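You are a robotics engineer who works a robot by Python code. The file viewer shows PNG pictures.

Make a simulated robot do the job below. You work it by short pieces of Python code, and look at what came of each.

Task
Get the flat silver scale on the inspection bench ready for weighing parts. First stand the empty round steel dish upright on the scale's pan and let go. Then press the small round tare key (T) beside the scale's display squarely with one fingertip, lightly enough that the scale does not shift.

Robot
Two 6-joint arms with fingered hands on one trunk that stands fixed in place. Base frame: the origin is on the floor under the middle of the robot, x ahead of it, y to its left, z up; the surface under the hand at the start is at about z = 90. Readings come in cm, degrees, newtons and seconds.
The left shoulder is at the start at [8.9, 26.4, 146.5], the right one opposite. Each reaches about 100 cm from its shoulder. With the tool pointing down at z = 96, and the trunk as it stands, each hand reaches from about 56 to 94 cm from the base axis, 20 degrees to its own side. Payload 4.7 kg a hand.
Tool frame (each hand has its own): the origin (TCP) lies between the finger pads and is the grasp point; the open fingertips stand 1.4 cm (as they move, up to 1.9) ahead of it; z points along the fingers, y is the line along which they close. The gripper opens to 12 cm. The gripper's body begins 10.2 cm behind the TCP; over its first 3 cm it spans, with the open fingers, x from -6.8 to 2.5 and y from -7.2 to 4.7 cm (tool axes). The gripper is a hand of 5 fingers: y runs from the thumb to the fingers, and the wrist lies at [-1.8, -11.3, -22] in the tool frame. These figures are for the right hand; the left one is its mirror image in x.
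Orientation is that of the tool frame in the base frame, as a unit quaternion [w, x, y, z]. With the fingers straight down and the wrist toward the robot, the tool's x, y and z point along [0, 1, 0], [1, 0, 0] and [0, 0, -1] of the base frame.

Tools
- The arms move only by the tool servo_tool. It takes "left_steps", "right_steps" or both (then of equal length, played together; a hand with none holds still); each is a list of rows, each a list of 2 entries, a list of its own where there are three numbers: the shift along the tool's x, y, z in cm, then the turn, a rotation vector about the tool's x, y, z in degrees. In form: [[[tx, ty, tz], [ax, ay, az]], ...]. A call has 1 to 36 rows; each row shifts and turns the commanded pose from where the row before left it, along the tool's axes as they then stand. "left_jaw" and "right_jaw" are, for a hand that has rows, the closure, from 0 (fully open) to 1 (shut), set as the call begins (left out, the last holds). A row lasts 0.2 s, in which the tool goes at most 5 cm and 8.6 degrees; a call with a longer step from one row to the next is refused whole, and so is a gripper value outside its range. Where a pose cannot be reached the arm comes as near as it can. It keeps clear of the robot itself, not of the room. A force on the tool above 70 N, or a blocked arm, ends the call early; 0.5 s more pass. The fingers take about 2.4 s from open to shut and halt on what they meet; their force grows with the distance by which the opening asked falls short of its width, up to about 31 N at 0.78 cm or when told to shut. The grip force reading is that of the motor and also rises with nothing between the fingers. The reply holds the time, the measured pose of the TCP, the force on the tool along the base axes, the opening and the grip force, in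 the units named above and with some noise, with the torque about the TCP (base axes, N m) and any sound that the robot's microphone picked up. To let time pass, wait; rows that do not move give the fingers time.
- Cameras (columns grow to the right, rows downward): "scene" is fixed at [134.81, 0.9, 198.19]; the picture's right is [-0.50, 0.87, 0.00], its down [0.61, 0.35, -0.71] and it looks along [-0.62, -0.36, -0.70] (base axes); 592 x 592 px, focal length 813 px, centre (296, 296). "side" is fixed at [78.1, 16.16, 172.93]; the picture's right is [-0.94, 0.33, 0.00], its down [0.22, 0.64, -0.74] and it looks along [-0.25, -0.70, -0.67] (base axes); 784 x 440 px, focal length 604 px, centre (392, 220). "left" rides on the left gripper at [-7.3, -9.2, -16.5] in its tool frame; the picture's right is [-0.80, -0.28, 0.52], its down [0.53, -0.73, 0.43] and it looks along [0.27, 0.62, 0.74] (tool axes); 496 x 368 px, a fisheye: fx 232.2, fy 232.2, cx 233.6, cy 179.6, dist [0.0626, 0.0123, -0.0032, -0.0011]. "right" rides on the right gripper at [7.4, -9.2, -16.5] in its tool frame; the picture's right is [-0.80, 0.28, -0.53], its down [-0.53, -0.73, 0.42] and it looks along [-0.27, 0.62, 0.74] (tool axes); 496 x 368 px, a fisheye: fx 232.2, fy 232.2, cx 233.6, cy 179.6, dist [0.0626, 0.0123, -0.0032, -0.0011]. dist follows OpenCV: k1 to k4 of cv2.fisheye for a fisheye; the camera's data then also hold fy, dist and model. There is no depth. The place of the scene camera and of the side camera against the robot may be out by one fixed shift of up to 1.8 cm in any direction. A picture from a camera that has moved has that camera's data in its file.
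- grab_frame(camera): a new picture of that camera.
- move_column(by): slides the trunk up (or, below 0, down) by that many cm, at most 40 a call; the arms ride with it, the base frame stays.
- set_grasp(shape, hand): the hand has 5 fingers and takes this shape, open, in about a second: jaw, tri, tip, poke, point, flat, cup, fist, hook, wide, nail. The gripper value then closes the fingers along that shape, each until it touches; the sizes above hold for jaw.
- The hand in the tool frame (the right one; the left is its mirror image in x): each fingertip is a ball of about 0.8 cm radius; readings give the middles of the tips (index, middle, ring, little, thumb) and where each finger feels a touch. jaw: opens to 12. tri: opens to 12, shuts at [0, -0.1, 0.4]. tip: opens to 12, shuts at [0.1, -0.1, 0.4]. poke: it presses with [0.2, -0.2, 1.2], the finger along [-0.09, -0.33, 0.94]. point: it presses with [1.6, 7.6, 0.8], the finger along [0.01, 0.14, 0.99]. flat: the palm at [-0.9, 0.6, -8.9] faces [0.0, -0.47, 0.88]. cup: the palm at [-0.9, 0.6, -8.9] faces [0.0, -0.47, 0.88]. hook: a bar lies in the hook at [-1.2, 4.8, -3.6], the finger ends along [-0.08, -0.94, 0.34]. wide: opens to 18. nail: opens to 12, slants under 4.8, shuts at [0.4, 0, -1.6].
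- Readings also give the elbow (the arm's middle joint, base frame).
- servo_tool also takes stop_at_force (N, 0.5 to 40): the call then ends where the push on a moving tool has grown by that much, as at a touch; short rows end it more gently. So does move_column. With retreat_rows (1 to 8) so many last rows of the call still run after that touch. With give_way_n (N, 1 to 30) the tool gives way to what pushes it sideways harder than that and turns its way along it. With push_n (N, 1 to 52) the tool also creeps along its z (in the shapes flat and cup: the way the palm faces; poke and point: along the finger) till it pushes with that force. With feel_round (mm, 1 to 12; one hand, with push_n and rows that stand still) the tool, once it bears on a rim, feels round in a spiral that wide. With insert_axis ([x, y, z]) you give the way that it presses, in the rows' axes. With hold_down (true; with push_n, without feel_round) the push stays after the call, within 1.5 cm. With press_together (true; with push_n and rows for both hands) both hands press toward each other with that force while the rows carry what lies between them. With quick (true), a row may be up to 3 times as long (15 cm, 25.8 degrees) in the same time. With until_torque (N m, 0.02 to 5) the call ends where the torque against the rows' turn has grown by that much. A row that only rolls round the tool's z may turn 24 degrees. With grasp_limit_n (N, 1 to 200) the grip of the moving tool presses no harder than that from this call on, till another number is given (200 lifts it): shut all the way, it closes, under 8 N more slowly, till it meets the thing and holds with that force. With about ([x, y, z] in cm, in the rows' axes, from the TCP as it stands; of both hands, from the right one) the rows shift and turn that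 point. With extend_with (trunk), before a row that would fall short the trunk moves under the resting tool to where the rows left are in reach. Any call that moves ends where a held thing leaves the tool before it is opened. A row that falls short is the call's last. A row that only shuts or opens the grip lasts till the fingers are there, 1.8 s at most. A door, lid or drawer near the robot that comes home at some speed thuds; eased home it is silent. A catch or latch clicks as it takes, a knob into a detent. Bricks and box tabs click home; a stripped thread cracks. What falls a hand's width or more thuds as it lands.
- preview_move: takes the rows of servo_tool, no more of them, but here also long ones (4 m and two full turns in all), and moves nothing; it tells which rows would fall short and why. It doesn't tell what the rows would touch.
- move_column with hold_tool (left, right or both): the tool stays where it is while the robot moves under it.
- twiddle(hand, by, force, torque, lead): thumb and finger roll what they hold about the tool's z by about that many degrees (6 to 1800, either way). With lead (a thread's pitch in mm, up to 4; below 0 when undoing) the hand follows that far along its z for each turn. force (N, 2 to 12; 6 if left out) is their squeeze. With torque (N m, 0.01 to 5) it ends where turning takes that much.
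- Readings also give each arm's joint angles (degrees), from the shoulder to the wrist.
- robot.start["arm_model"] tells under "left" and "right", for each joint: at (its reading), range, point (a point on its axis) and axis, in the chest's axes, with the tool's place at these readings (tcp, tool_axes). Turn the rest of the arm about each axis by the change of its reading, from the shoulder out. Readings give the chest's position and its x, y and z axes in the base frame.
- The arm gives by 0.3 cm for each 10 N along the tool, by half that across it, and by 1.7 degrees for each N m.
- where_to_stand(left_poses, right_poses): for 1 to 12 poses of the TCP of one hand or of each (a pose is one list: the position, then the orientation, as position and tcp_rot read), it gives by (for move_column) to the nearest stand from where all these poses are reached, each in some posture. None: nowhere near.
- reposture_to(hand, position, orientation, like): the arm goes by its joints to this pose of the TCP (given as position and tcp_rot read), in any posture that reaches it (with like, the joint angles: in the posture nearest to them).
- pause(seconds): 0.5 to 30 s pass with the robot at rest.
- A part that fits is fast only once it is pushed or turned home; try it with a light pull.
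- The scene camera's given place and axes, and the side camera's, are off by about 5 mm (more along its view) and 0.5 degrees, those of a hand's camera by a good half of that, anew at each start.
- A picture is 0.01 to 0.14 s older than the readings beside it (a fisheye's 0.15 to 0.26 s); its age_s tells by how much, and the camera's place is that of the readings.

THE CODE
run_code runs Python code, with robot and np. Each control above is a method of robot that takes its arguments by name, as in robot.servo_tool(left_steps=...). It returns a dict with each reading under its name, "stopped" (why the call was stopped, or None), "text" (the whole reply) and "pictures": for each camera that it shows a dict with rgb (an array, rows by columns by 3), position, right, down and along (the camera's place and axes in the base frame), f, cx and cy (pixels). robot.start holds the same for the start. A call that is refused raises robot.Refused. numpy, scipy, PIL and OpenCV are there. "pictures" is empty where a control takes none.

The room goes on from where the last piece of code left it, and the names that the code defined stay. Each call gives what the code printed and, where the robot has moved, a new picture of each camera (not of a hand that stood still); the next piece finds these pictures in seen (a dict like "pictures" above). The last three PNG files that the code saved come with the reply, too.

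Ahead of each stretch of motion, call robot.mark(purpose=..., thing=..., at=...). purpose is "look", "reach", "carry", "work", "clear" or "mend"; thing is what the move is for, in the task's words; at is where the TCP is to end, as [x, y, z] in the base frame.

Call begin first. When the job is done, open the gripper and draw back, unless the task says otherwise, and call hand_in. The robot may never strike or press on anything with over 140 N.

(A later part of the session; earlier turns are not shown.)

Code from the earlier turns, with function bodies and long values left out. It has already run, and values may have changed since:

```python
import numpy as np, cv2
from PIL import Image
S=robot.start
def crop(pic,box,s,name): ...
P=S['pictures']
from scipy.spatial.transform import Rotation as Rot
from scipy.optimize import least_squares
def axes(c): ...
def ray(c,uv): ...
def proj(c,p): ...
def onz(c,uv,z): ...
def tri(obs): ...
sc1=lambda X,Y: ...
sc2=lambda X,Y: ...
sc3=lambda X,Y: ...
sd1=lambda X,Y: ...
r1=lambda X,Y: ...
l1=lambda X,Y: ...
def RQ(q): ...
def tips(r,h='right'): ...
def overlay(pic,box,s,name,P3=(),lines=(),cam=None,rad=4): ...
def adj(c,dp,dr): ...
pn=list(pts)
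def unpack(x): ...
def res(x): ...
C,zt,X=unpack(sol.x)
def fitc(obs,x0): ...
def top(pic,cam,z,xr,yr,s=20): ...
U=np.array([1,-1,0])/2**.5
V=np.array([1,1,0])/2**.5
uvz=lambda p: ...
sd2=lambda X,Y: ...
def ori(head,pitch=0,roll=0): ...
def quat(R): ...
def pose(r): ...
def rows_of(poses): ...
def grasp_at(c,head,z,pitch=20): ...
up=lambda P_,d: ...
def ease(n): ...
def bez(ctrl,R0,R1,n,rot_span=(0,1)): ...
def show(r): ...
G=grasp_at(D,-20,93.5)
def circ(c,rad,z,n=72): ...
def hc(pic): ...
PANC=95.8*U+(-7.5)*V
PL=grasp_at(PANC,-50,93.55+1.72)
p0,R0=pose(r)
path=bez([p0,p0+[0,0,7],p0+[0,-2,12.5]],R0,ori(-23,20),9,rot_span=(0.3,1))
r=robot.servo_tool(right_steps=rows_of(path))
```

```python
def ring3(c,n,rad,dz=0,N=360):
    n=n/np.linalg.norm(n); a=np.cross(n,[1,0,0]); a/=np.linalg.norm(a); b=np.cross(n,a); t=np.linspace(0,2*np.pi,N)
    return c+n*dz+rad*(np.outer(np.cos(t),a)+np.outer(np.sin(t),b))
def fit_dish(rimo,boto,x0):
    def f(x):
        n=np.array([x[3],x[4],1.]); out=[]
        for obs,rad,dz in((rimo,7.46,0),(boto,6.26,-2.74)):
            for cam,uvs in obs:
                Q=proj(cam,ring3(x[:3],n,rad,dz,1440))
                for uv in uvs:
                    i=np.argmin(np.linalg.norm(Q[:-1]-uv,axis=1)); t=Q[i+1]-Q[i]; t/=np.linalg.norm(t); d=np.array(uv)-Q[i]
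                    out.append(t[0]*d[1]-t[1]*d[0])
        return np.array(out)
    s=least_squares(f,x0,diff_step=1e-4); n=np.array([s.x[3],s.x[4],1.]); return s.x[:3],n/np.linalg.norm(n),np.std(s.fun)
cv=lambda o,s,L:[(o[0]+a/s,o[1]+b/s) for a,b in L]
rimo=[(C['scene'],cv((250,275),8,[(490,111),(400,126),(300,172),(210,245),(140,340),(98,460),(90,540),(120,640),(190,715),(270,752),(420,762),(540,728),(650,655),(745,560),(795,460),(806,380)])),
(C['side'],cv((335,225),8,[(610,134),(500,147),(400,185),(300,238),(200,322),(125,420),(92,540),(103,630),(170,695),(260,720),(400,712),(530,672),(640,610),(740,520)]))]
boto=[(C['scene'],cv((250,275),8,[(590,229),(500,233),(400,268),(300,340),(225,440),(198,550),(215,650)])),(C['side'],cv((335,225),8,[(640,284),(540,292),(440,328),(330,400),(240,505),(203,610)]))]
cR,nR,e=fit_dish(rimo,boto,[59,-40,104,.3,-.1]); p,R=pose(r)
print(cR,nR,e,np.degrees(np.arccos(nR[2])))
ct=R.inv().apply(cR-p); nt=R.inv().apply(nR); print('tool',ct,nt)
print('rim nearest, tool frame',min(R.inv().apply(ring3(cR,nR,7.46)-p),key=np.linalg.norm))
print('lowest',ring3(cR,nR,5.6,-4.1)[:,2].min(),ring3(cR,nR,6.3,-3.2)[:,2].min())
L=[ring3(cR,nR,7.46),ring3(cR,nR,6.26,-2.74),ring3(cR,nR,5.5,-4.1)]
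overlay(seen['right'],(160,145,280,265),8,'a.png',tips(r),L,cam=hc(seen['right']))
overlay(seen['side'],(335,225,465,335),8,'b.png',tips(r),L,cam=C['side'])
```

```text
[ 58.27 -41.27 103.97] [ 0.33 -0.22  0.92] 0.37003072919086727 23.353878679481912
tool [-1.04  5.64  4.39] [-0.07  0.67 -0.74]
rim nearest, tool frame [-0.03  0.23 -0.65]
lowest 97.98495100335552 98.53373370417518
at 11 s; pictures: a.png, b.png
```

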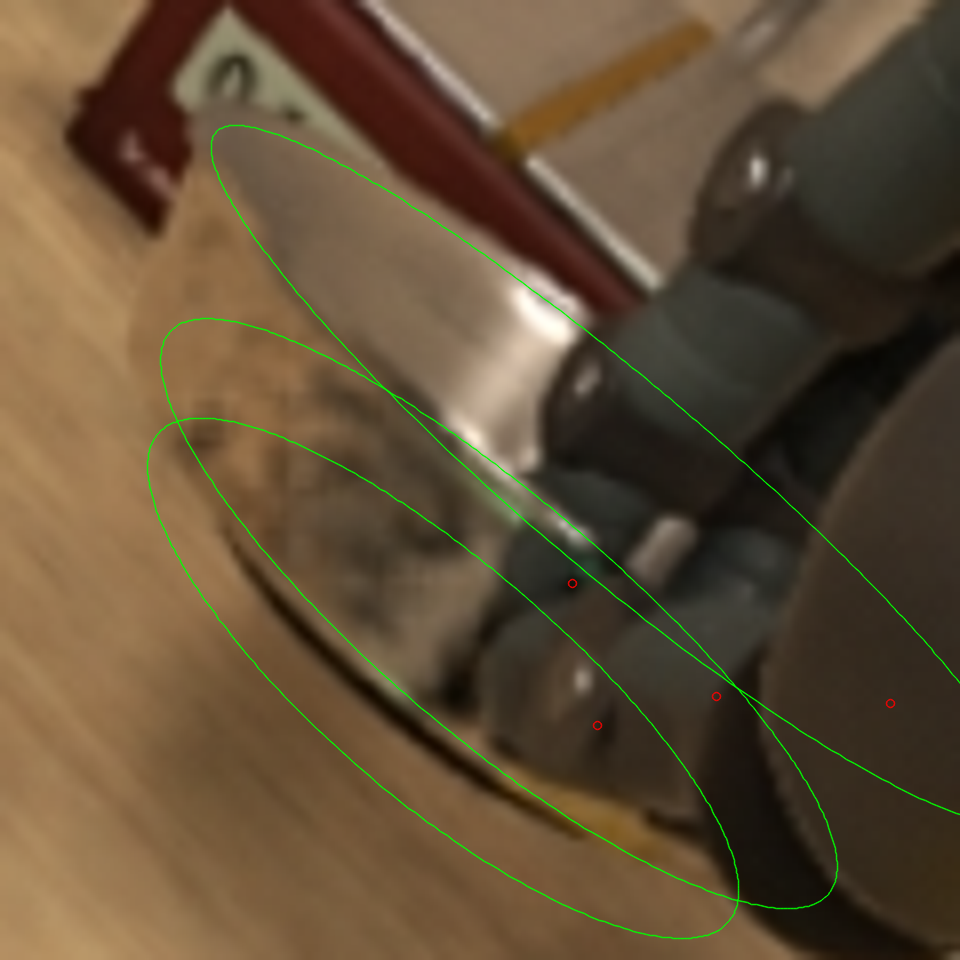

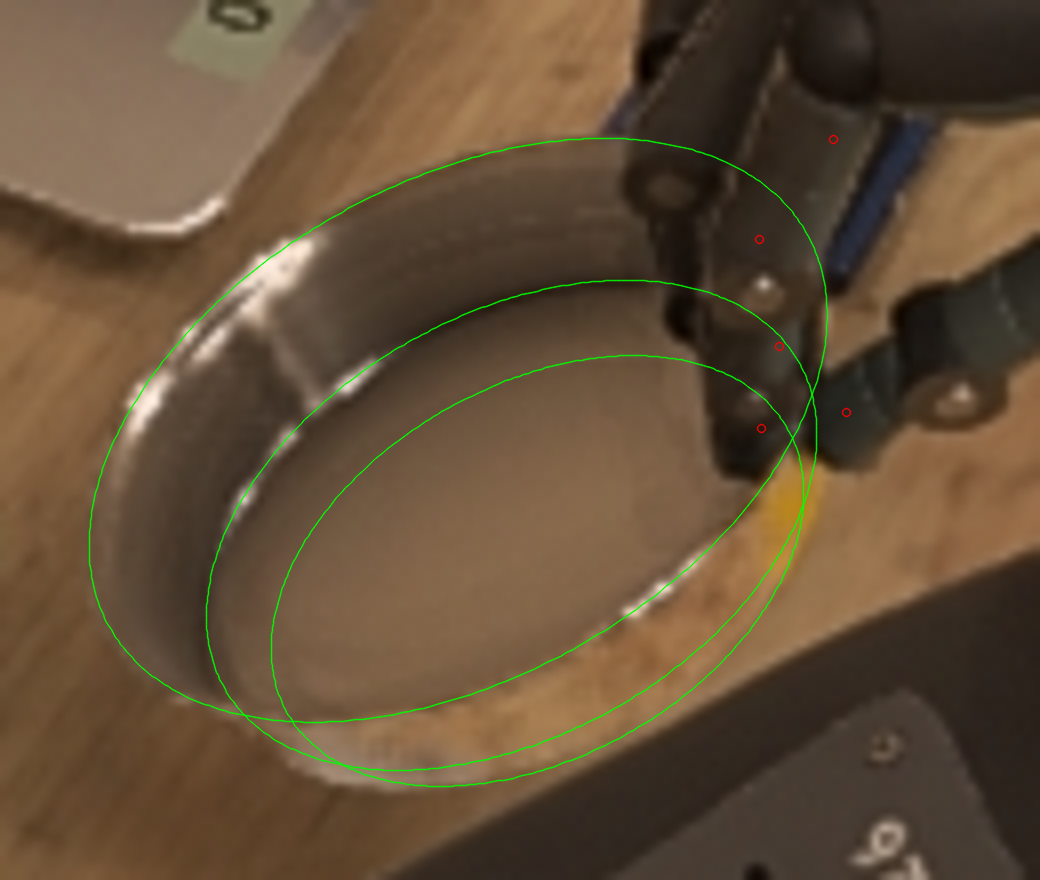

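```python
AM=S['arm_model']['right']
def fk(q):
    Rm=Rot.identity(); t=np.zeros(3); Pn=[]
    for i in range(7):
        pt=np.array(AM['point'][i]); Pn.append(Rm.apply(pt)+t)
        ax=np.array(AM['axis'][i])
        if np.linalg.norm(ax)<.1: continue
        Ri=Rot.from_rotvec(ax/np.linalg.norm(ax)*np.radians(q[i]-AM['at'][i]))
        t=t+Rm.apply(pt-Ri.apply(pt)); Rm=Rm*Ri
    ch=np.array([0.6,-0.25,145.0])
    return Rm.apply(AM['tcp'])+t+ch,Rm*Rot.from_matrix(np.array(AM['tool_axes']).T),np.array(Pn)+ch
def ik(P_,q0):
    idx=[0,1,3,4,5,6]
    def f(x):
        q=np.zeros(7); q[idx]=x; p,R,_=fk(q); return np.r_[p-P_[0],30*(R.inv()*P_[1]).as_rotvec()]
    s=least_squares(f,np.array(q0)[idx]); q=np.zeros(7); q[idx]=s.x; return q,s.cost
print(fk(r['right_joint angles'])[0],p,fk(r['right_joint angles'])[2][3],r['right_elbow'])
ax=np.cross(nR,[0,0,1]); ang=np.arcsin(np.linalg.norm(ax)); Rlev=Rot.from_rotvec(ax/np.linalg.norm(ax)*ang*0.85)*R
Rpl=Rot.from_euler('z',-12,degrees=True)*Rlev
print('axes',Rpl.as_matrix().T, 'n',Rpl.apply(nt))
ppl=np.array([PANC[0],PANC[1],92.0+4.1])-Rpl.apply(ct)
print('place',ppl,uvz(ppl))
for n,t in [('cam',[7.4,-9.2,-16.5]),('wrist',[-1.8,-11.3,-22]),('little',[-6.8,4,-4]),('palm',[-6.8,-7,-12])]: print(n,uvz(ppl+Rpl.apply(t)))
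hover=ppl+[0,0,3.0]
path=bez([p,p+[0,-6,4],hover+[-1,4,13],hover+[0,0,8],hover],R,Rpl,18,rot_span=(0,0.55))
q=r['right_joint angles']
for P_ in path:
    q,c=ik(P_,q); J=fk(q)[2]; cc=P_[0]+P_[1].apply(ct); nn=P_[1].apply(nt)
    print('dish',uvz(cc),'low %.1f'%ring3(cc,nn,5.8,-4.1)[:,2].min(),'elbow',uvz(J[3]),'cam',uvz(P_[0]+P_[1].apply([7.4,-9.2,-16.5])),np.round(q),round(c,2))
print(robot.preview_move(right_steps=rows_of(path+[(ppl,Rpl)]))['text'])
```

```text
[ 52.27 -37.48 106.33] [ 52.43 -37.68 106.24] [  9.   -36.91 103.65] [8.85, -36.82, 104.05]
axes [[ 0.58  0.81 -0.06]
 [ 0.66 -0.42  0.63]
 [ 0.48 -0.4  -0.78]] n [ 0.04 -0.04  1.  ]
place [ 57.22 -68.06  95.91] [88.58 -7.66 95.91]
cam [ 70.01  -2.86 102.52]
wrist [ 66.48 -12.58 106.02]
little [ 90.24 -13.93 101.93]
palm [ 76.85 -16.21 101.25]
dish [ 70.38  12.02 103.97] low 97.9 elbow [ 33.04 -19.97 103.81] cam [ 47.84  11.92 118.79] [ -2.  15.   0. 135. -10. -82.  27.] 0.0
dish [ 71.    11.42 104.53] low 98.5 elbow [ 33.65 -20.68 104.06] cam [ 48.23  11.51 119.01] [ -2.  16.   0. 135. -10. -82.  28.] 0.0
dish [ 71.93  10.57 105.21] low 99.3 elbow [ 34.48 -21.74 104.47] cam [ 48.86  10.93 119.2 ] [ -2.  18.   0. 135. -10. -82.  30.] 0.0
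dish [ 73.17   9.5  105.95] low 100.1 elbow [ 35.48 -23.13 105.05] cam [ 49.74  10.2  119.3 ] [ -2.  20.   0. 135. -10. -81.  32.] 0.0
dish [ 74.71   8.21 106.71] low 101.0 elbow [ 36.56 -24.79 105.81] cam [ 50.88   9.34 119.29] [ -3.  23.   0. 135. -11. -79.  34.] 0.0
dish [ 76.51   6.74 107.44] low 101.9 elbow [ 37.65 -26.64 106.76] cam [ 52.25   8.36 119.12] [ -3.  26.   0. 134. -12. -77.  38.] 0.0
dish [ 78.53   5.11 108.11] low 102.8 elbow [ 38.68 -28.53 107.84] cam [ 53.85   7.31 118.79] [ -4.  29.   0. 132. -13. -75.  41.] 0.0
dish [ 80.71   3.38 108.69] low 103.6 elbow [ 39.58 -30.35 109.  ] cam [ 55.65   6.19 118.27] [ -5.  32.   0. 130. -14. -72.  45.] 0.0
dish [ 82.99   1.57 109.13] low 104.3 elbow [ 40.32 -31.96 110.12] cam [ 57.6    5.05 117.55] [ -6.  35.   0. 127. -17. -68.  50.] 0.0
dish [ 85.32  -0.27 109.39] low 104.8 elbow [ 40.89 -33.25 111.11] cam [ 59.66   3.91 116.61] [ -7.  37.   0. 124. -20. -65.  54.] 0.0
dish [ 87.62  -2.01 109.29] low 104.8 elbow [ 41.69 -34.48 112.26] cam [ 61.84   2.63 115.72] [ -7.  40.   0. 121. -22. -62.  58.] 0.0
dish [ 89.84  -3.54 108.67] low 104.2 elbow [ 42.88 -35.84 113.86] cam [ 64.05   1.1  115.1 ] [ -8.  43.   0. 117. -21. -58.  62.] 0.0
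dish [ 91.86  -4.91 107.69] low 103.2 elbow [ 43.62 -36.63 114.9 ] cam [ 66.08  -0.27 114.12] [ -8.  45.   0. 113. -20. -55.  65.] 0.0
dish [ 93.54  -6.04 106.31] low 101.9 elbow [ 43.92 -36.85 115.28] cam [ 67.76  -1.39 112.73] [ -8.  46.   0. 108. -21. -51.  67.] 0.0
dish [ 94.72  -6.81 104.61] low 100.2 elbow [ 43.85 -36.6  115.04] cam [ 68.94  -2.17 111.04] [ -8.  45.   0. 104. -22. -47.  68.] 0.0
dish [ 95.38  -7.24 102.85] low 98.4 elbow [ 43.53 -36.08 114.45] cam [ 69.6   -2.59 109.27] [ -7.  44.   0. 101. -24. -44.  70.] 0.0
dish [ 95.68  -7.43 101.27] low 96.8 elbow [ 43.14 -35.51 113.79] cam [ 69.89  -2.78 107.7 ] [ -7.  43.   0.  98. -26. -42.  71.] 0.0
dish [ 95.78  -7.49 100.01] low 95.6 elbow [ 42.77 -35.   113.22] cam [ 70.    -2.84 106.43] [ -7.  42.   0.  97. -28. -40.  72.] 0.0
dish [95.8 -7.5 99.1] low 94.7 elbow [ 42.5  -34.62 112.81] cam [ 70.01  -2.86 105.52] [ -7.  41.   0.  95. -30. -39.  72.] 0.0
every row is in reach
right fingertips at the last pose, as now bent (base frame): [[58.5, -68.0, 96.2], [57.1, -69.6, 96.1], [56.2, -71.2, 97.2], [53.8, -71.8, 97.7], [57.0, -67.9, 95.5]]
at 11 s; pictures: scene, side
```

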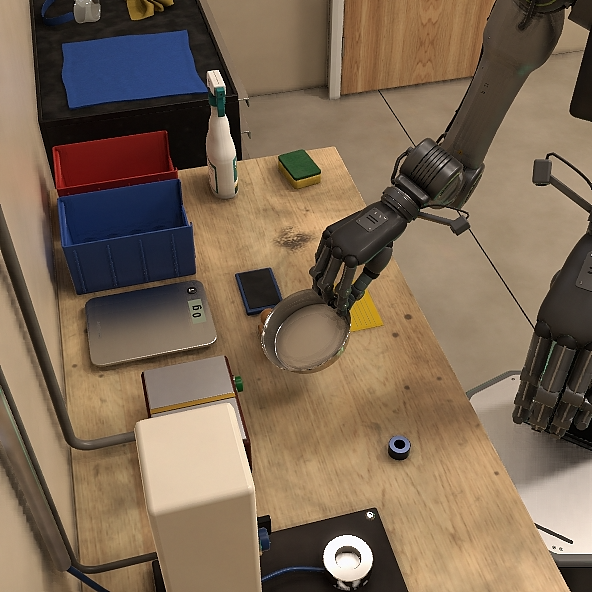

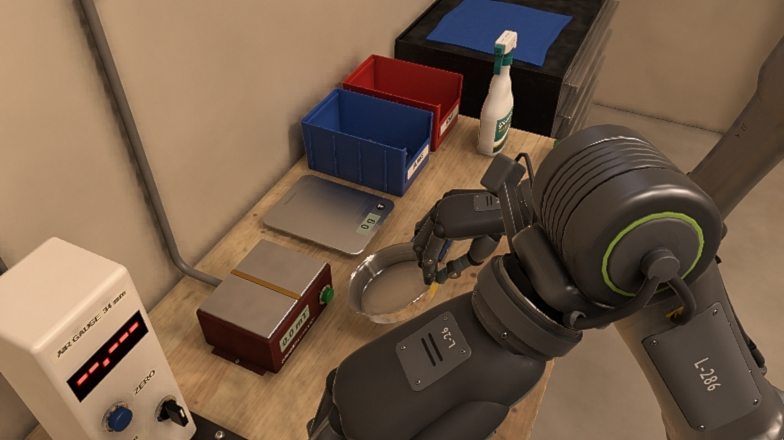

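```python
Rpl=Rot.from_euler('z',-10,degrees=True)*Rlev
ppl=np.array([PANC[0],PANC[1],92.0+4.1])-Rpl.apply(ct); hover=ppl+[0,0,3.0]
path=bez([p,p+[0,-4,6],hover+[-1,3,12],hover+[0,0,8],hover],R,Rpl,20,rot_span=(0,0.55))
robot.mark(purpose='carry',thing='steel dish',at=ppl.tolist())
r=robot.servo_tool(right_steps=rows_of(path)); show(r); print(hover)
crop(seen['scene'],(75,250,215,380),7,'a.png')
crop(seen['side'],(255,130,405,260),7,'b.png')
```

```text
stopped: None
clock: 15.0
right_position: [57.09, -68.15, 99.21]
right_tcp_rot: [0.311, 0.824, 0.454, 0.133]
right_ft_force: [-1.1, 0.9, -3.4]
right_torque: [0.15, 0.15, 0.01]
right_finger_gap: 0.0
right_grip_force: 30.9
right_shape: jaw
right_fingertips: [[0.7, 0.9, 0.56], [-1.34, 0.6, 0.52], [-3.22, 1.31, -0.15], [-5.0, 0.39, -1.47], [0.11, -0.63, 0.21]]
right_touch: [[0.9, 0.63, 0.12], [-1.15, 0.09, 0.21], [-3.38, 0.7, -0.12], -, [-0.06, -0.06, 0.56]]
right_joint angles: [-8.0, 41.6, 0.0, 96.2, -30.4, -37.1, 73.5]
right_elbow: [4.4, -54.84, 113.39]
right joints allow a turn about the tool's z of: [130.0, -30.0]
trunk travel left (down, up): [-93.1, 0.9]
chest position: [0.59, -0.37, 145.36]
[ 57.05 -68.24  98.91]
at 15 s; pictures: scene, right, side, a.png, b.png
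```

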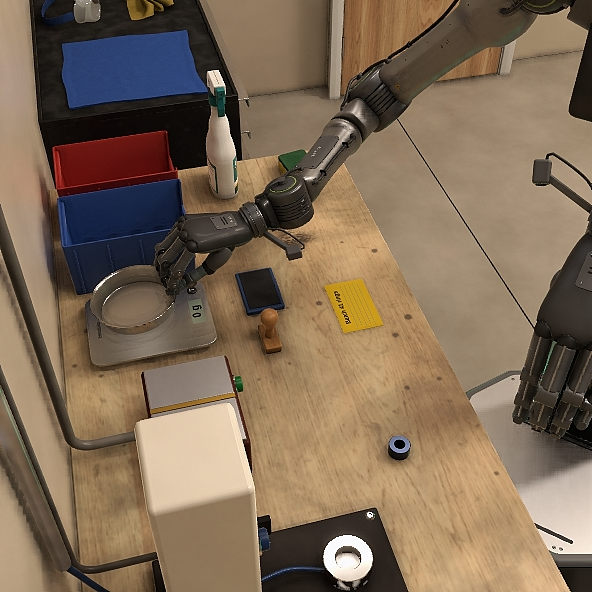

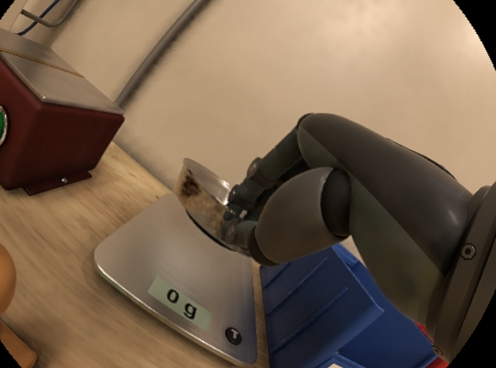

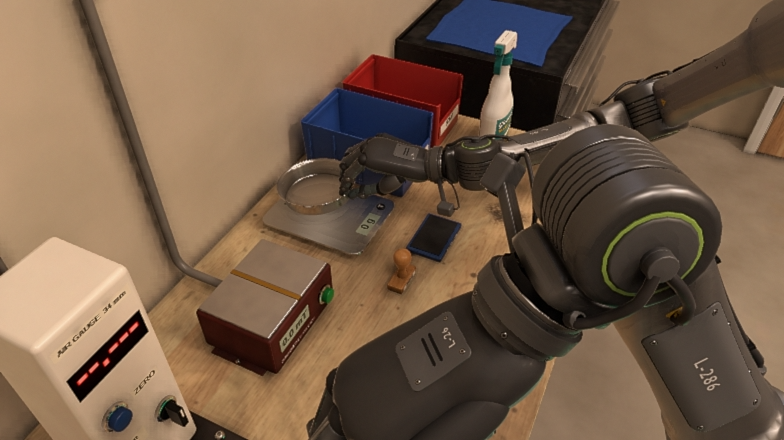

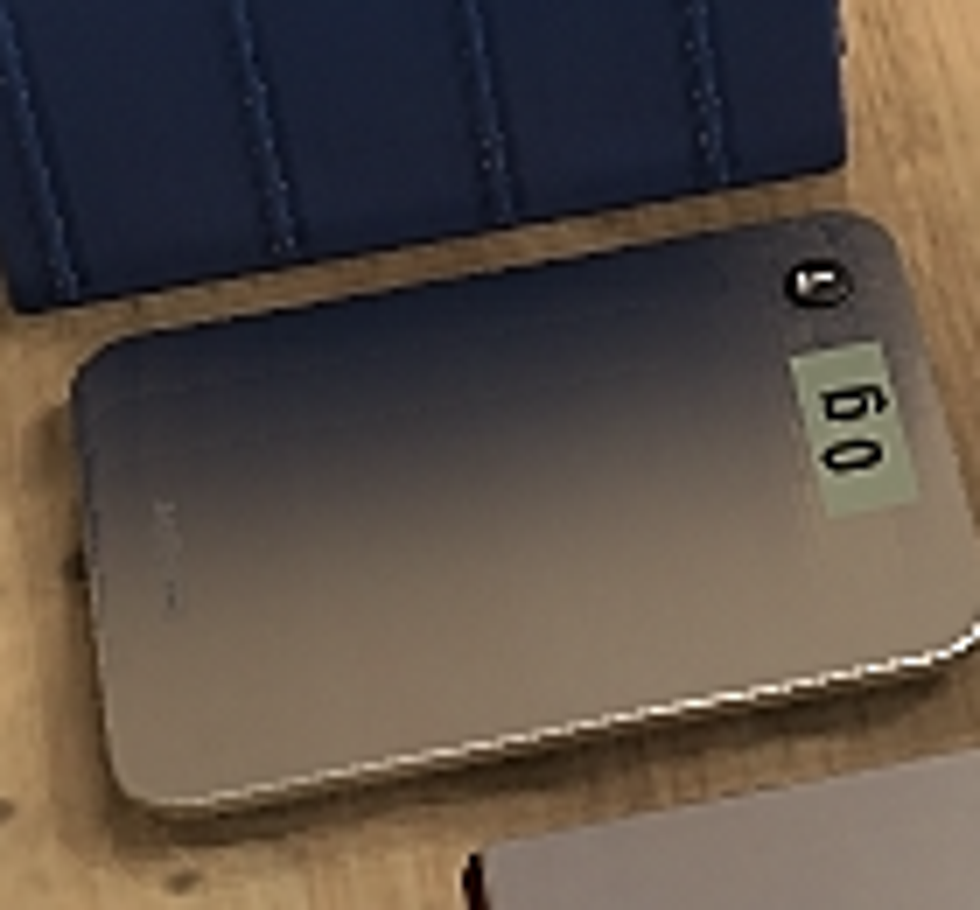

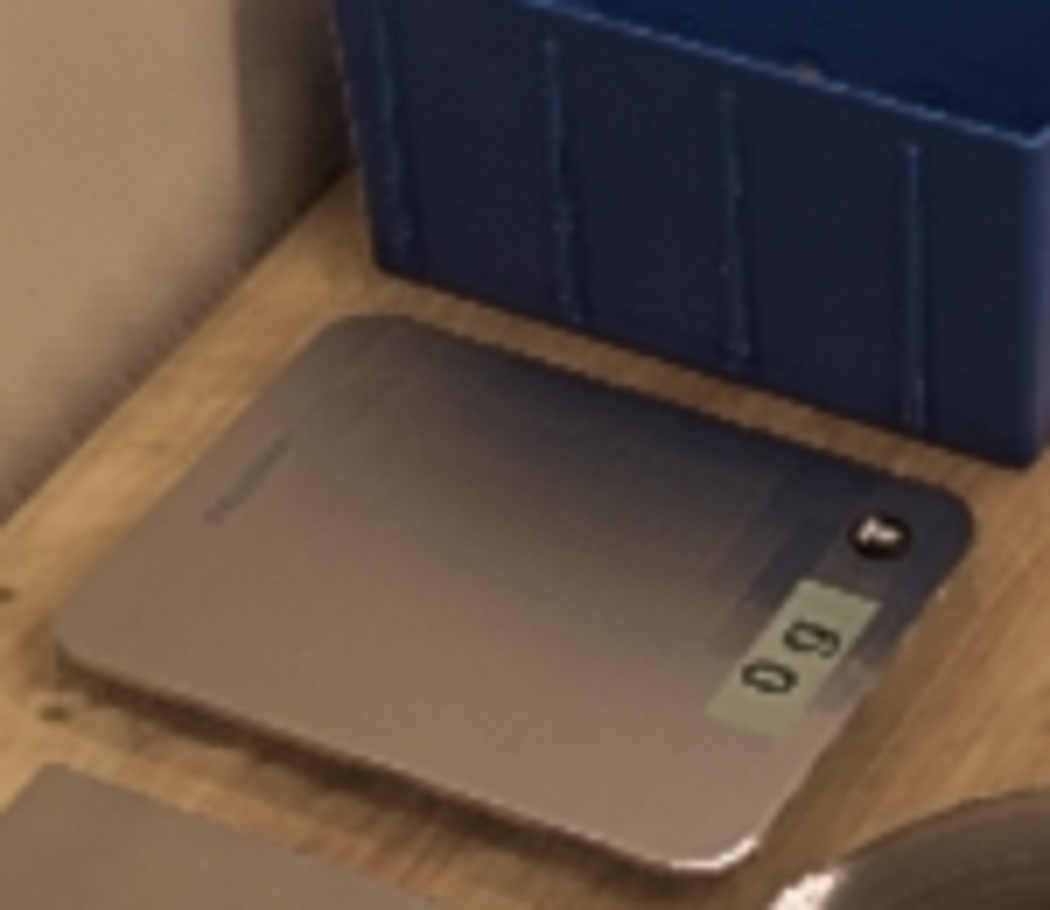

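```python
picH=dict(seen); rH=r; p,R=pose(r)
cR=p+R.apply(ct); nR=R.apply(nt); L=[ring3(cR,nR,7.46),ring3(cR,nR,6.26,-2.74)]
overlay(seen['scene'],(75,250,215,380),7,'a.png',tips(r),L,cam=C['scene'])
overlay(seen['side'],(255,130,405,260),7,'b.png',tips(r),L,cam=C['side'])
overlay(seen['right'],(85,145,285,368),5,'c.png',list(tips(r))+[X[pn.index(k)] for k in('key','dispA','dispB','dispC','dispD')],L,cam=hc(seen['right']))
```

```text
at 15 s; pictures: a.png, b.png, c.png
```

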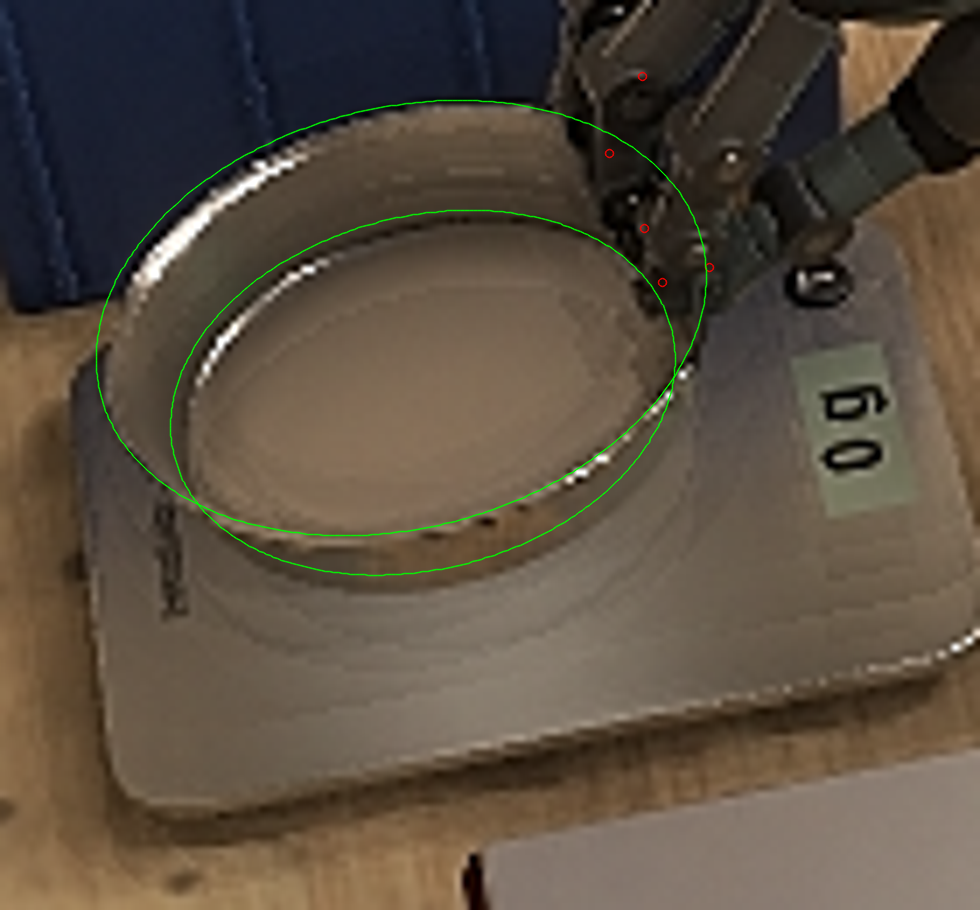

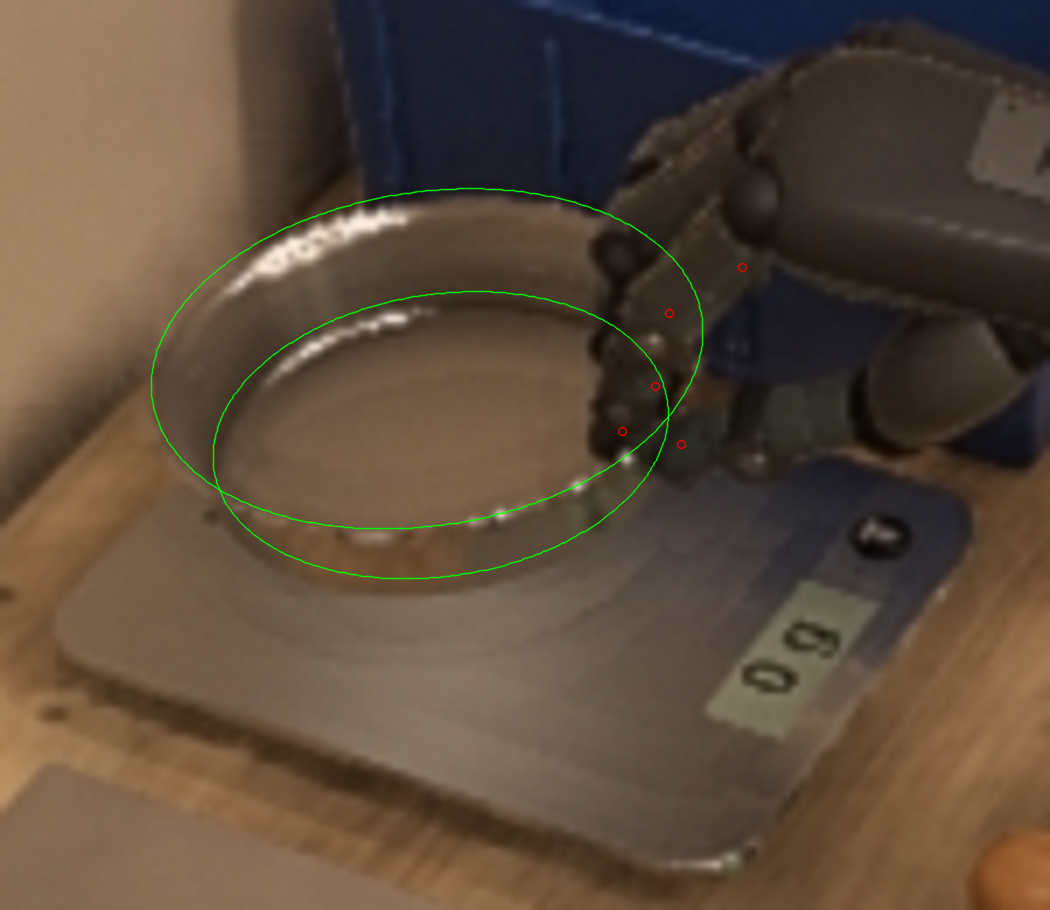

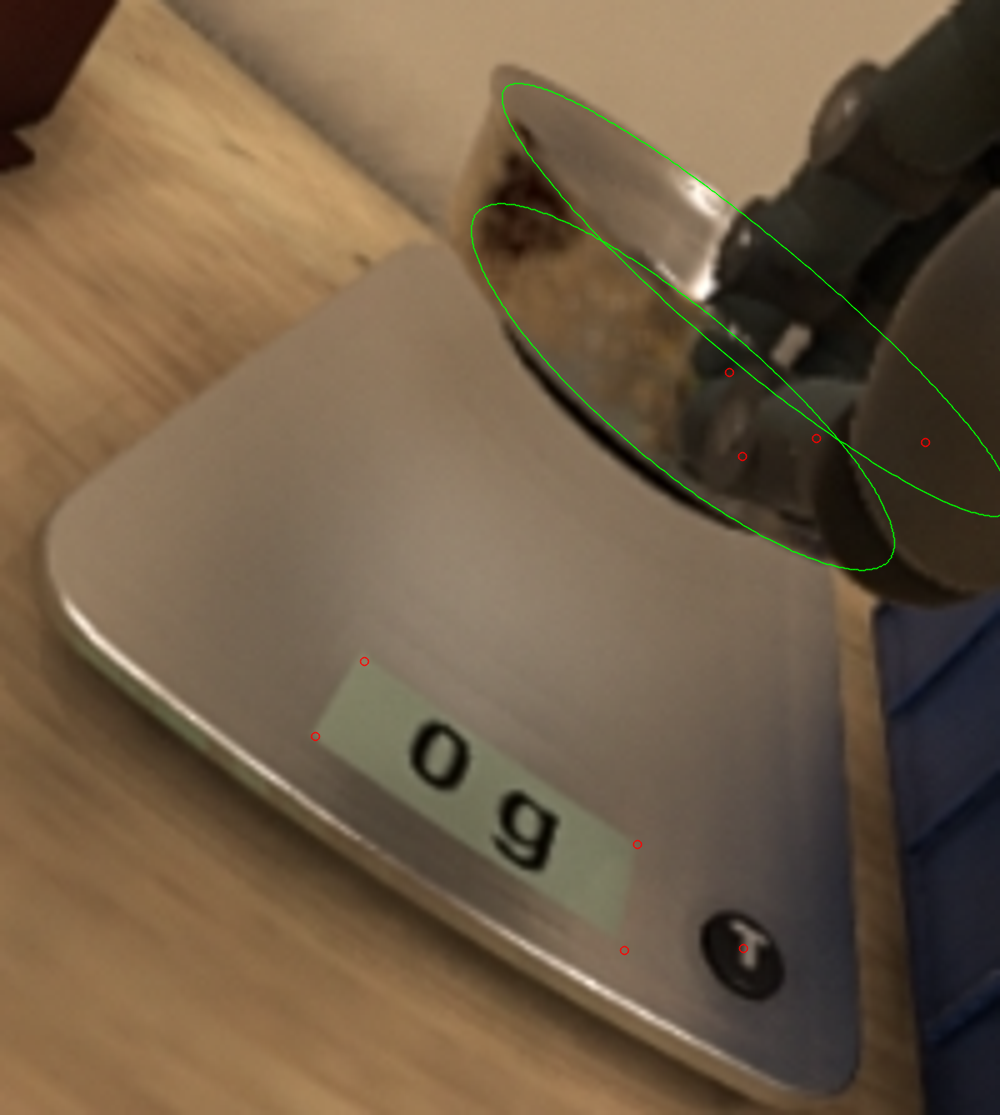

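```python
p,R=pose(r)
dz=[.4,.5,.5,.5,.5,.4,.3,.2]+[.12]*9
rows=[[R.inv().apply([0,0,-d]).tolist(),[0,0,0]] for d in dz]
robot.mark(purpose='carry',thing='steel dish',at=[p[0],p[1],95.4])
r=robot.servo_tool(right_steps=rows,stop_at_force=3.5); show(r)
```

```text
stopped: stopped in row 15 (right hand): the force on the tool changed by as much as was asked; the commanded pose now lies on the row's line, as far along as the tool got
clock: 18.6
right_position: [56.9, -68.27, 95.23]
right_tcp_rot: [0.311, 0.825, 0.454, 0.133]
right_ft_force: [-0.6, 0.3, -0.9]
right_torque: [0.0, 0.01, -0.03]
right_finger_gap: 0.0
right_grip_force: 30.8
right_shape: jaw
right_fingertips: [[0.77, 0.97, 0.51], [-1.36, 0.59, 0.39], [-3.22, 1.31, -0.15], [-5.0, 0.39, -1.47], [0.04, -0.59, 0.23]]
right_touch: [[0.77, 0.31, 0.32], [-1.27, 0.07, 0.13], [-3.33, 0.76, -0.12], -, [-0.09, -0.11, 0.37]]
right_joint angles: [-7.1, 38.3, 0.0, 90.0, -37.5, -32.4, 78.0]
right_elbow: [4.66, -52.98, 111.73]
right joints allow a turn about the tool's z of: [130.0, -30.0]
trunk travel left (down, up): [-93.1, 0.9]
chest position: [0.51, -0.33, 145.56]
stopped in row 15 (right hand): the force on the tool changed by as much as was asked; the commanded pose now lies on the row's line, as far along as the tool got
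at 19 s; pictures: scene, right, side
```

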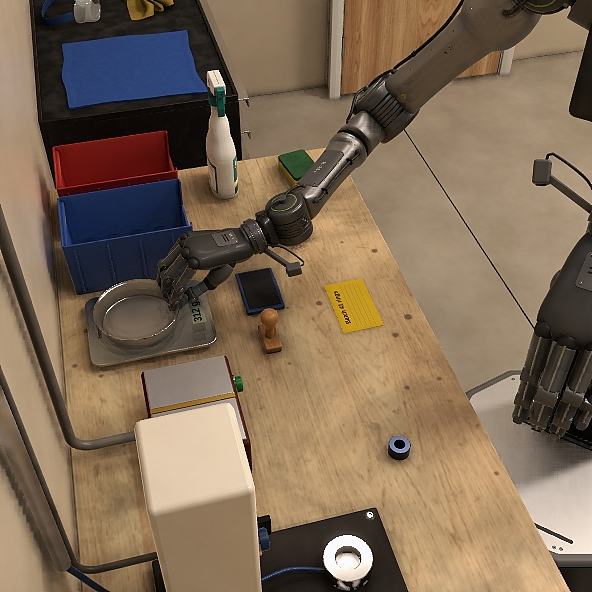

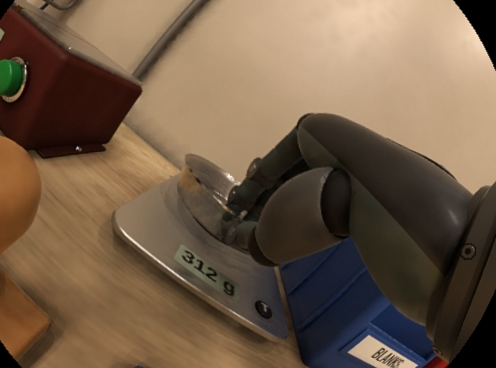

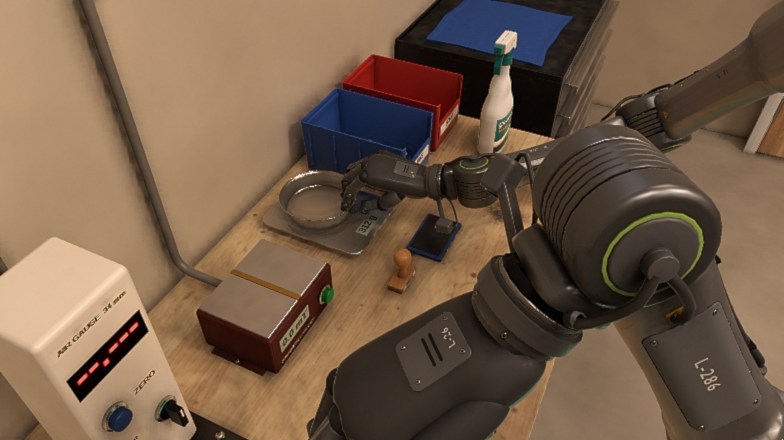

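```python
picD=dict(seen); rD=r; p,R=pose(r)
KEY=np.array([50.87,-69.53,92.2]); TIP=np.array([1.6,7.6,0.8])
RK=ori(-60,-5); print('finger dir',RK.apply([.01,.14,.99]))
pk=KEY-RK.apply(TIP); hk=pk+[0,0,5.0]
back=-np.array([R.apply([0,1,0])[0],R.apply([0,1,0])[1],0]); back/=np.linalg.norm(back)
wd=np.array([0,0,.94])+.34*back
pathK=bez([p,p+wd*7,hk+[2,-2,7],hk],R,RK,14,rot_span=(0.17,1))
q=r['right_joint angles']
for P_ in pathK+[(pk,RK)]:
    q,c=ik(P_,q); J=fk(q)[2]
    print('tcp',uvz(P_[0]),'little',uvz(P_[0]+P_[1].apply([-6.8,4.5,-4])),'elbow',uvz(J[3]),'cam',uvz(P_[0]+P_[1].apply([7.4,-9.2,-16.5])),np.round(q),round(c,2))
print(max(np.linalg.norm(x[1]) for x in rows_of(pathK)))
print(robot.preview_move(right_steps=rows_of(pathK+[(pk-[0,0,.5],RK)]))['text'])
```

```text
finger dir [ 0.04 -0.04 -1.  ]
tcp [88.51 -8.04 95.23] little [ 90.69 -14.14 101.59] elbow [ 41.41 -33.76 111.67] cam [ 69.73  -3.83 101.67] [ -7.  38.   0.  89. -37. -32.  78.] 0.0
tcp [88.31 -8.1  95.76] little [ 90.5  -14.2  102.13] elbow [ 41.38 -34.13 111.88] cam [ 69.54  -3.89 102.2 ] [ -7.  39.   0.  90. -36. -33.  77.] 0.0
tcp [87.99 -8.21 96.54] little [ 90.17 -14.31 102.9 ] elbow [ 41.32 -34.7  112.2 ] cam [ 69.21  -4.   102.97] [ -8.  39.   0.  92. -34. -34.  76.] 0.0
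tcp [87.51 -8.4  97.51] little [ 89.7  -14.5  103.87] elbow [ 41.23 -35.46 112.65] cam [ 68.74  -4.2  103.95] [ -9.  40.   0.  94. -33. -35.  75.] 0.0
tcp [86.86 -8.7  98.61] little [ 89.18 -14.91 104.83] elbow [ 41.7  -36.29 113.48] cam [ 68.56  -4.   105.99] [ -9.  42.   0.  98. -26. -40.  71.] 0.0
tcp [86.02 -9.13 99.77] little [ 88.53 -15.5  105.73] elbow [ 42.7  -37.1  114.67] cam [ 68.62  -3.64 108.64] [ -9.  44.   0. 102. -17. -48.  68.] 0.0
tcp [ 84.97  -9.69 100.86] little [ 87.65 -16.25 106.54] elbow [ 43.89 -37.91 116.11] cam [ 68.73  -3.41 111.27] [ -9.  47.   0. 106.  -9. -56.  67.] 0.0
tcp [ 83.73 -10.35 101.77] little [ 86.56 -17.12 107.12] elbow [ 45.14 -38.68 117.69] cam [ 68.86  -3.35 113.67] [ -9.  50.   0. 109.  -2. -63.  67.] 0.0
tcp [ 82.33 -11.09 102.31] little [ 85.26 -18.06 107.34] elbow [ 46.23 -39.36 119.24] cam [ 69.01  -3.44 115.57] [ -9.  53.   0. 111.   4. -70.  69.] 0.0
tcp [ 80.88 -11.79 102.3 ] little [ 83.87 -18.96 107.  ] elbow [ 47.01 -39.82 120.42] cam [ 69.2   -3.63 116.74] [ -8.  55.   0. 113.  10. -75.  70.] 0.0
tcp [ 79.62 -12.31 101.72] little [ 82.63 -19.67 106.11] elbow [ 47.49 -39.9  120.96] cam [ 69.55  -3.76 117.12] [ -8.  56.   0. 113.  14. -79.  72.] 0.0
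tcp [ 78.7  -12.61 100.83] little [ 81.7  -20.13 104.95] elbow [ 47.81 -39.62 120.98] cam [ 70.13  -3.78 116.97] [ -7.  56.   0. 112.  18. -82.  72.] 0.0
tcp [ 78.09 -12.74  99.93] little [ 81.06 -20.4  103.82] elbow [ 48.07 -39.17 120.76] cam [ 70.82  -3.75 116.6 ] [ -7.  55.   0. 110.  21. -84.  73.] 0.0
tcp [ 77.7  -12.79  99.18] little [ 80.64 -20.54 102.89] elbow [ 48.28 -38.72 120.5 ] cam [ 71.45  -3.69 116.21] [ -6.  55.   0. 109.  23. -85.  73.] 0.0
tcp [ 77.48 -12.8   98.66] little [ 80.38 -20.62 102.25] elbow [ 48.43 -38.37 120.3 ] cam [ 71.93  -3.65 115.9 ] [ -5.  54.   0. 108.  24. -86.  73.] 0.0
tcp [ 77.48 -12.8   93.66] little [ 80.38 -20.62  97.25] elbow [ 46.26 -36.65 116.84] cam [ 71.93  -3.65 110.9 ] [ -5.  49.   0. 103.  19. -81.  69.] 0.0
6.109161872918024
every row is in reach
right fingertips at the last pose, as now bent (base frame): [[47.0, -64.1, 92.7], [45.0, -64.9, 92.8], [43.7, -66.5, 93.2], [41.7, -66.8, 94.6], [45.5, -63.3, 93.1]]
at 19 s; pictures: scene, side
```

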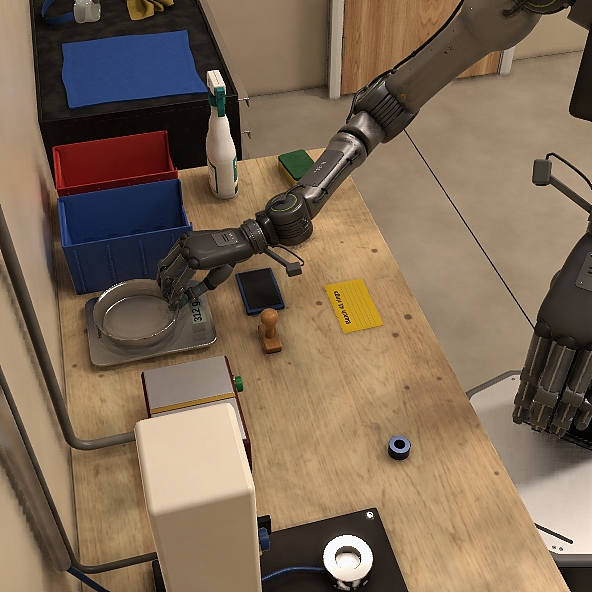

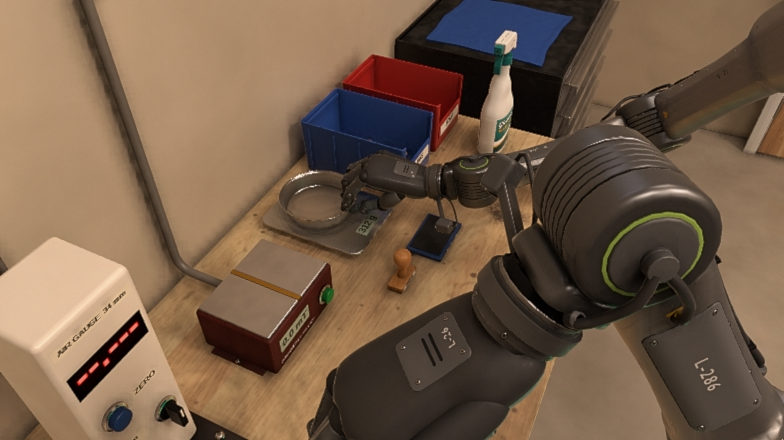

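```python
robot.mark(purpose='clear',thing='steel dish',at=(p+wd*5).tolist())
r=robot.servo_tool(right_steps=[[[0,0,0],[0,0,0]]]*2,right_jaw=0.8); show(r)
```

```text
stopped: None
clock: 20.4
right_position: [56.94, -68.3, 95.21]
right_tcp_rot: [0.31, 0.825, 0.454, 0.133]
right_ft_force: [0.0, 0.3, 0.8]
right_mean force: [-0.15, 0.45, 0.04]
right_torque: [-0.01, -0.02, -0.02]
right_finger_gap: 2.47
right_grip_force: 0.0
right_shape: jaw
right_fingertips: [[0.69, 2.15, 0.5], [-1.26, 2.11, 0.49], [-3.33, 2.18, 0.04], [-4.97, 2.3, -1.38], [-0.02, -2.24, 0.46]]
right_joint angles: [-7.1, 38.3, 0.0, 89.9, -37.3, -32.4, 77.9]
right_elbow: [4.85, -53.29, 111.8]
right joints allow a turn about the tool's z of: [130.0, -30.0]
trunk travel left (down, up): [-93.1, 0.9]
chest position: [0.53, -0.33, 145.56]
at 20 s; pictures: scene, right, side
```

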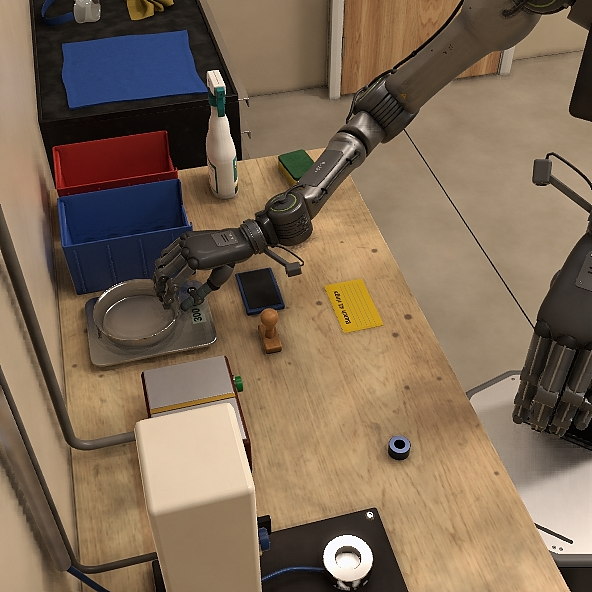

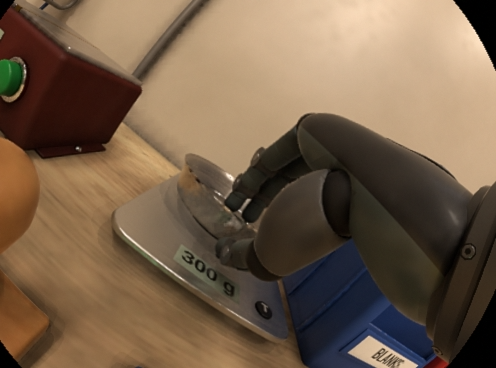

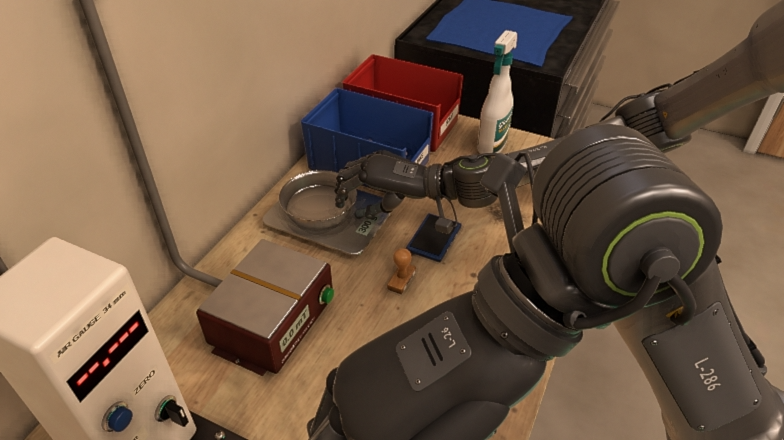

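```python
p,R=pose(r)
pathK=bez([p,p+wd*7,hk+[0,0,6]+2.5*V+0.5*U,hk],R,RK,14,rot_span=(0.2,1))
print(max(np.linalg.norm(x[1]) for x in rows_of(pathK)))
robot.mark(purpose='reach',thing='tare key (T)',at=hk.tolist())
r=robot.servo_tool(right_steps=rows_of(pathK)); show(r)
if r['stopped'] is None:
    r=robot.set_grasp(shape='point',hand='right'); show(r)
```

```text
6.328062596226279
stopped: None
clock: 23.7
right_position: [45.8, -63.97, 98.66]
right_tcp_rot: [-0.043, 0.965, 0.258, -0.011]
right_ft_force: [0.6, 0.3, -0.3]
right_torque: [-0.02, 0.03, 0.0]
right_finger_gap: 2.47
right_grip_force: 0.0
right_shape: jaw
right_fingertips: [[0.69, 2.15, 0.5], [-1.26, 2.11, 0.49], [-3.34, 2.03, -0.02], [-4.97, 2.3, -1.38], [-0.02, -2.24, 0.46]]
right_joint angles: [-5.4, 54.6, 0.0, 108.9, 23.9, -86.3, 73.2]
right_elbow: [7.0, -61.62, 120.49]
right joints allow a turn about the tool's z of: [40.0, -170.0]
trunk travel left (down, up): [-93.1, 0.9]
chest position: [0.54, -0.37, 145.56]
stopped: None
clock: 25.3
right_position: [45.78, -63.96, 98.67]
right_tcp_rot: [-0.043, 0.965, 0.258, -0.011]
right_ft_force: [0.2, 0.8, -0.3]
right_torque: [-0.03, 0.0, -0.02]
right_finger_gap: 0.0
right_grip_force: 0.1
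right_shape: point
right_fingertips: [[1.62, 7.85, -0.18], [-1.08, -1.02, -6.19], [-2.91, -1.25, -6.78], [-4.53, -1.35, -7.07], [2.2, 3.87, -3.15]]
right_joint angles: [-5.4, 54.5, 0.0, 108.9, 23.8, -86.5, 73.2]
right_elbow: [7.0, -61.62, 120.49]
trunk travel left (down, up): [-93.1, 0.9]
chest position: [0.52, -0.35, 145.56]
at 25 s; pictures: scene, right, side
```

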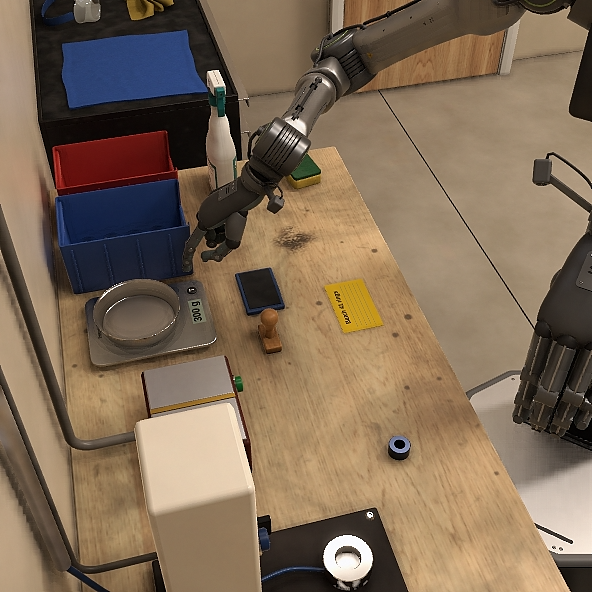

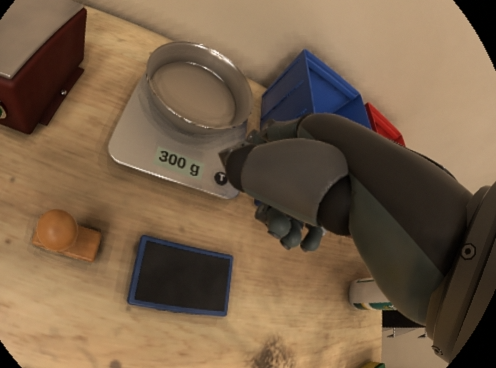

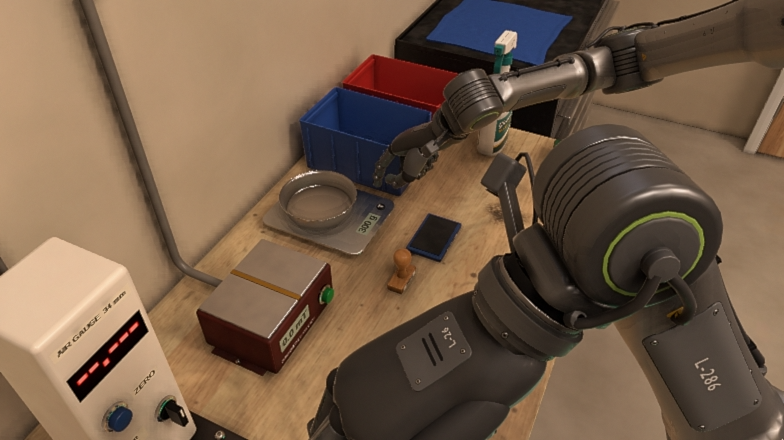

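```python
picK=dict(seen); rK=r
def pair(a,b,box,s,name):
    ims=[np.array(Image.fromarray(x['rgb']).crop(box).resize(((box[2]-box[0])*s,(box[3]-box[1])*s),Image.BICUBIC)) for x in(a,b)]
    Image.fromarray(np.hstack(ims)).save(name)
pair(P['scene'],seen['scene'],(45,170,225,375),4,'a.png')
dd=np.hstack([np.clip(np.abs(P[k]['rgb'].astype(int)-seen[k]['rgb'])*4,0,255).astype(np.uint8)[y:y+280,x:x+260] for k,x,y in(('scene',30,110),('side',250,20))])
Image.fromarray(dd).resize((1300,700)).save('b.png')
overlay(seen['side'],(345,125,455,235),9,'c.png',list(tips(r))+[KEY],cam=C['side'])
print([uvz(t) for t in tips(r)])
```

```text
[array([ 85.58, -13.33,  98.15]), array([ 76.86, -13.78, 104.93]), array([ 76.22, -15.5 , 105.53]), array([ 75.73, -17.05, 105.83]), array([ 82.16, -11.81, 101.47])]
at 25 s; pictures: a.png, b.png, c.png
```

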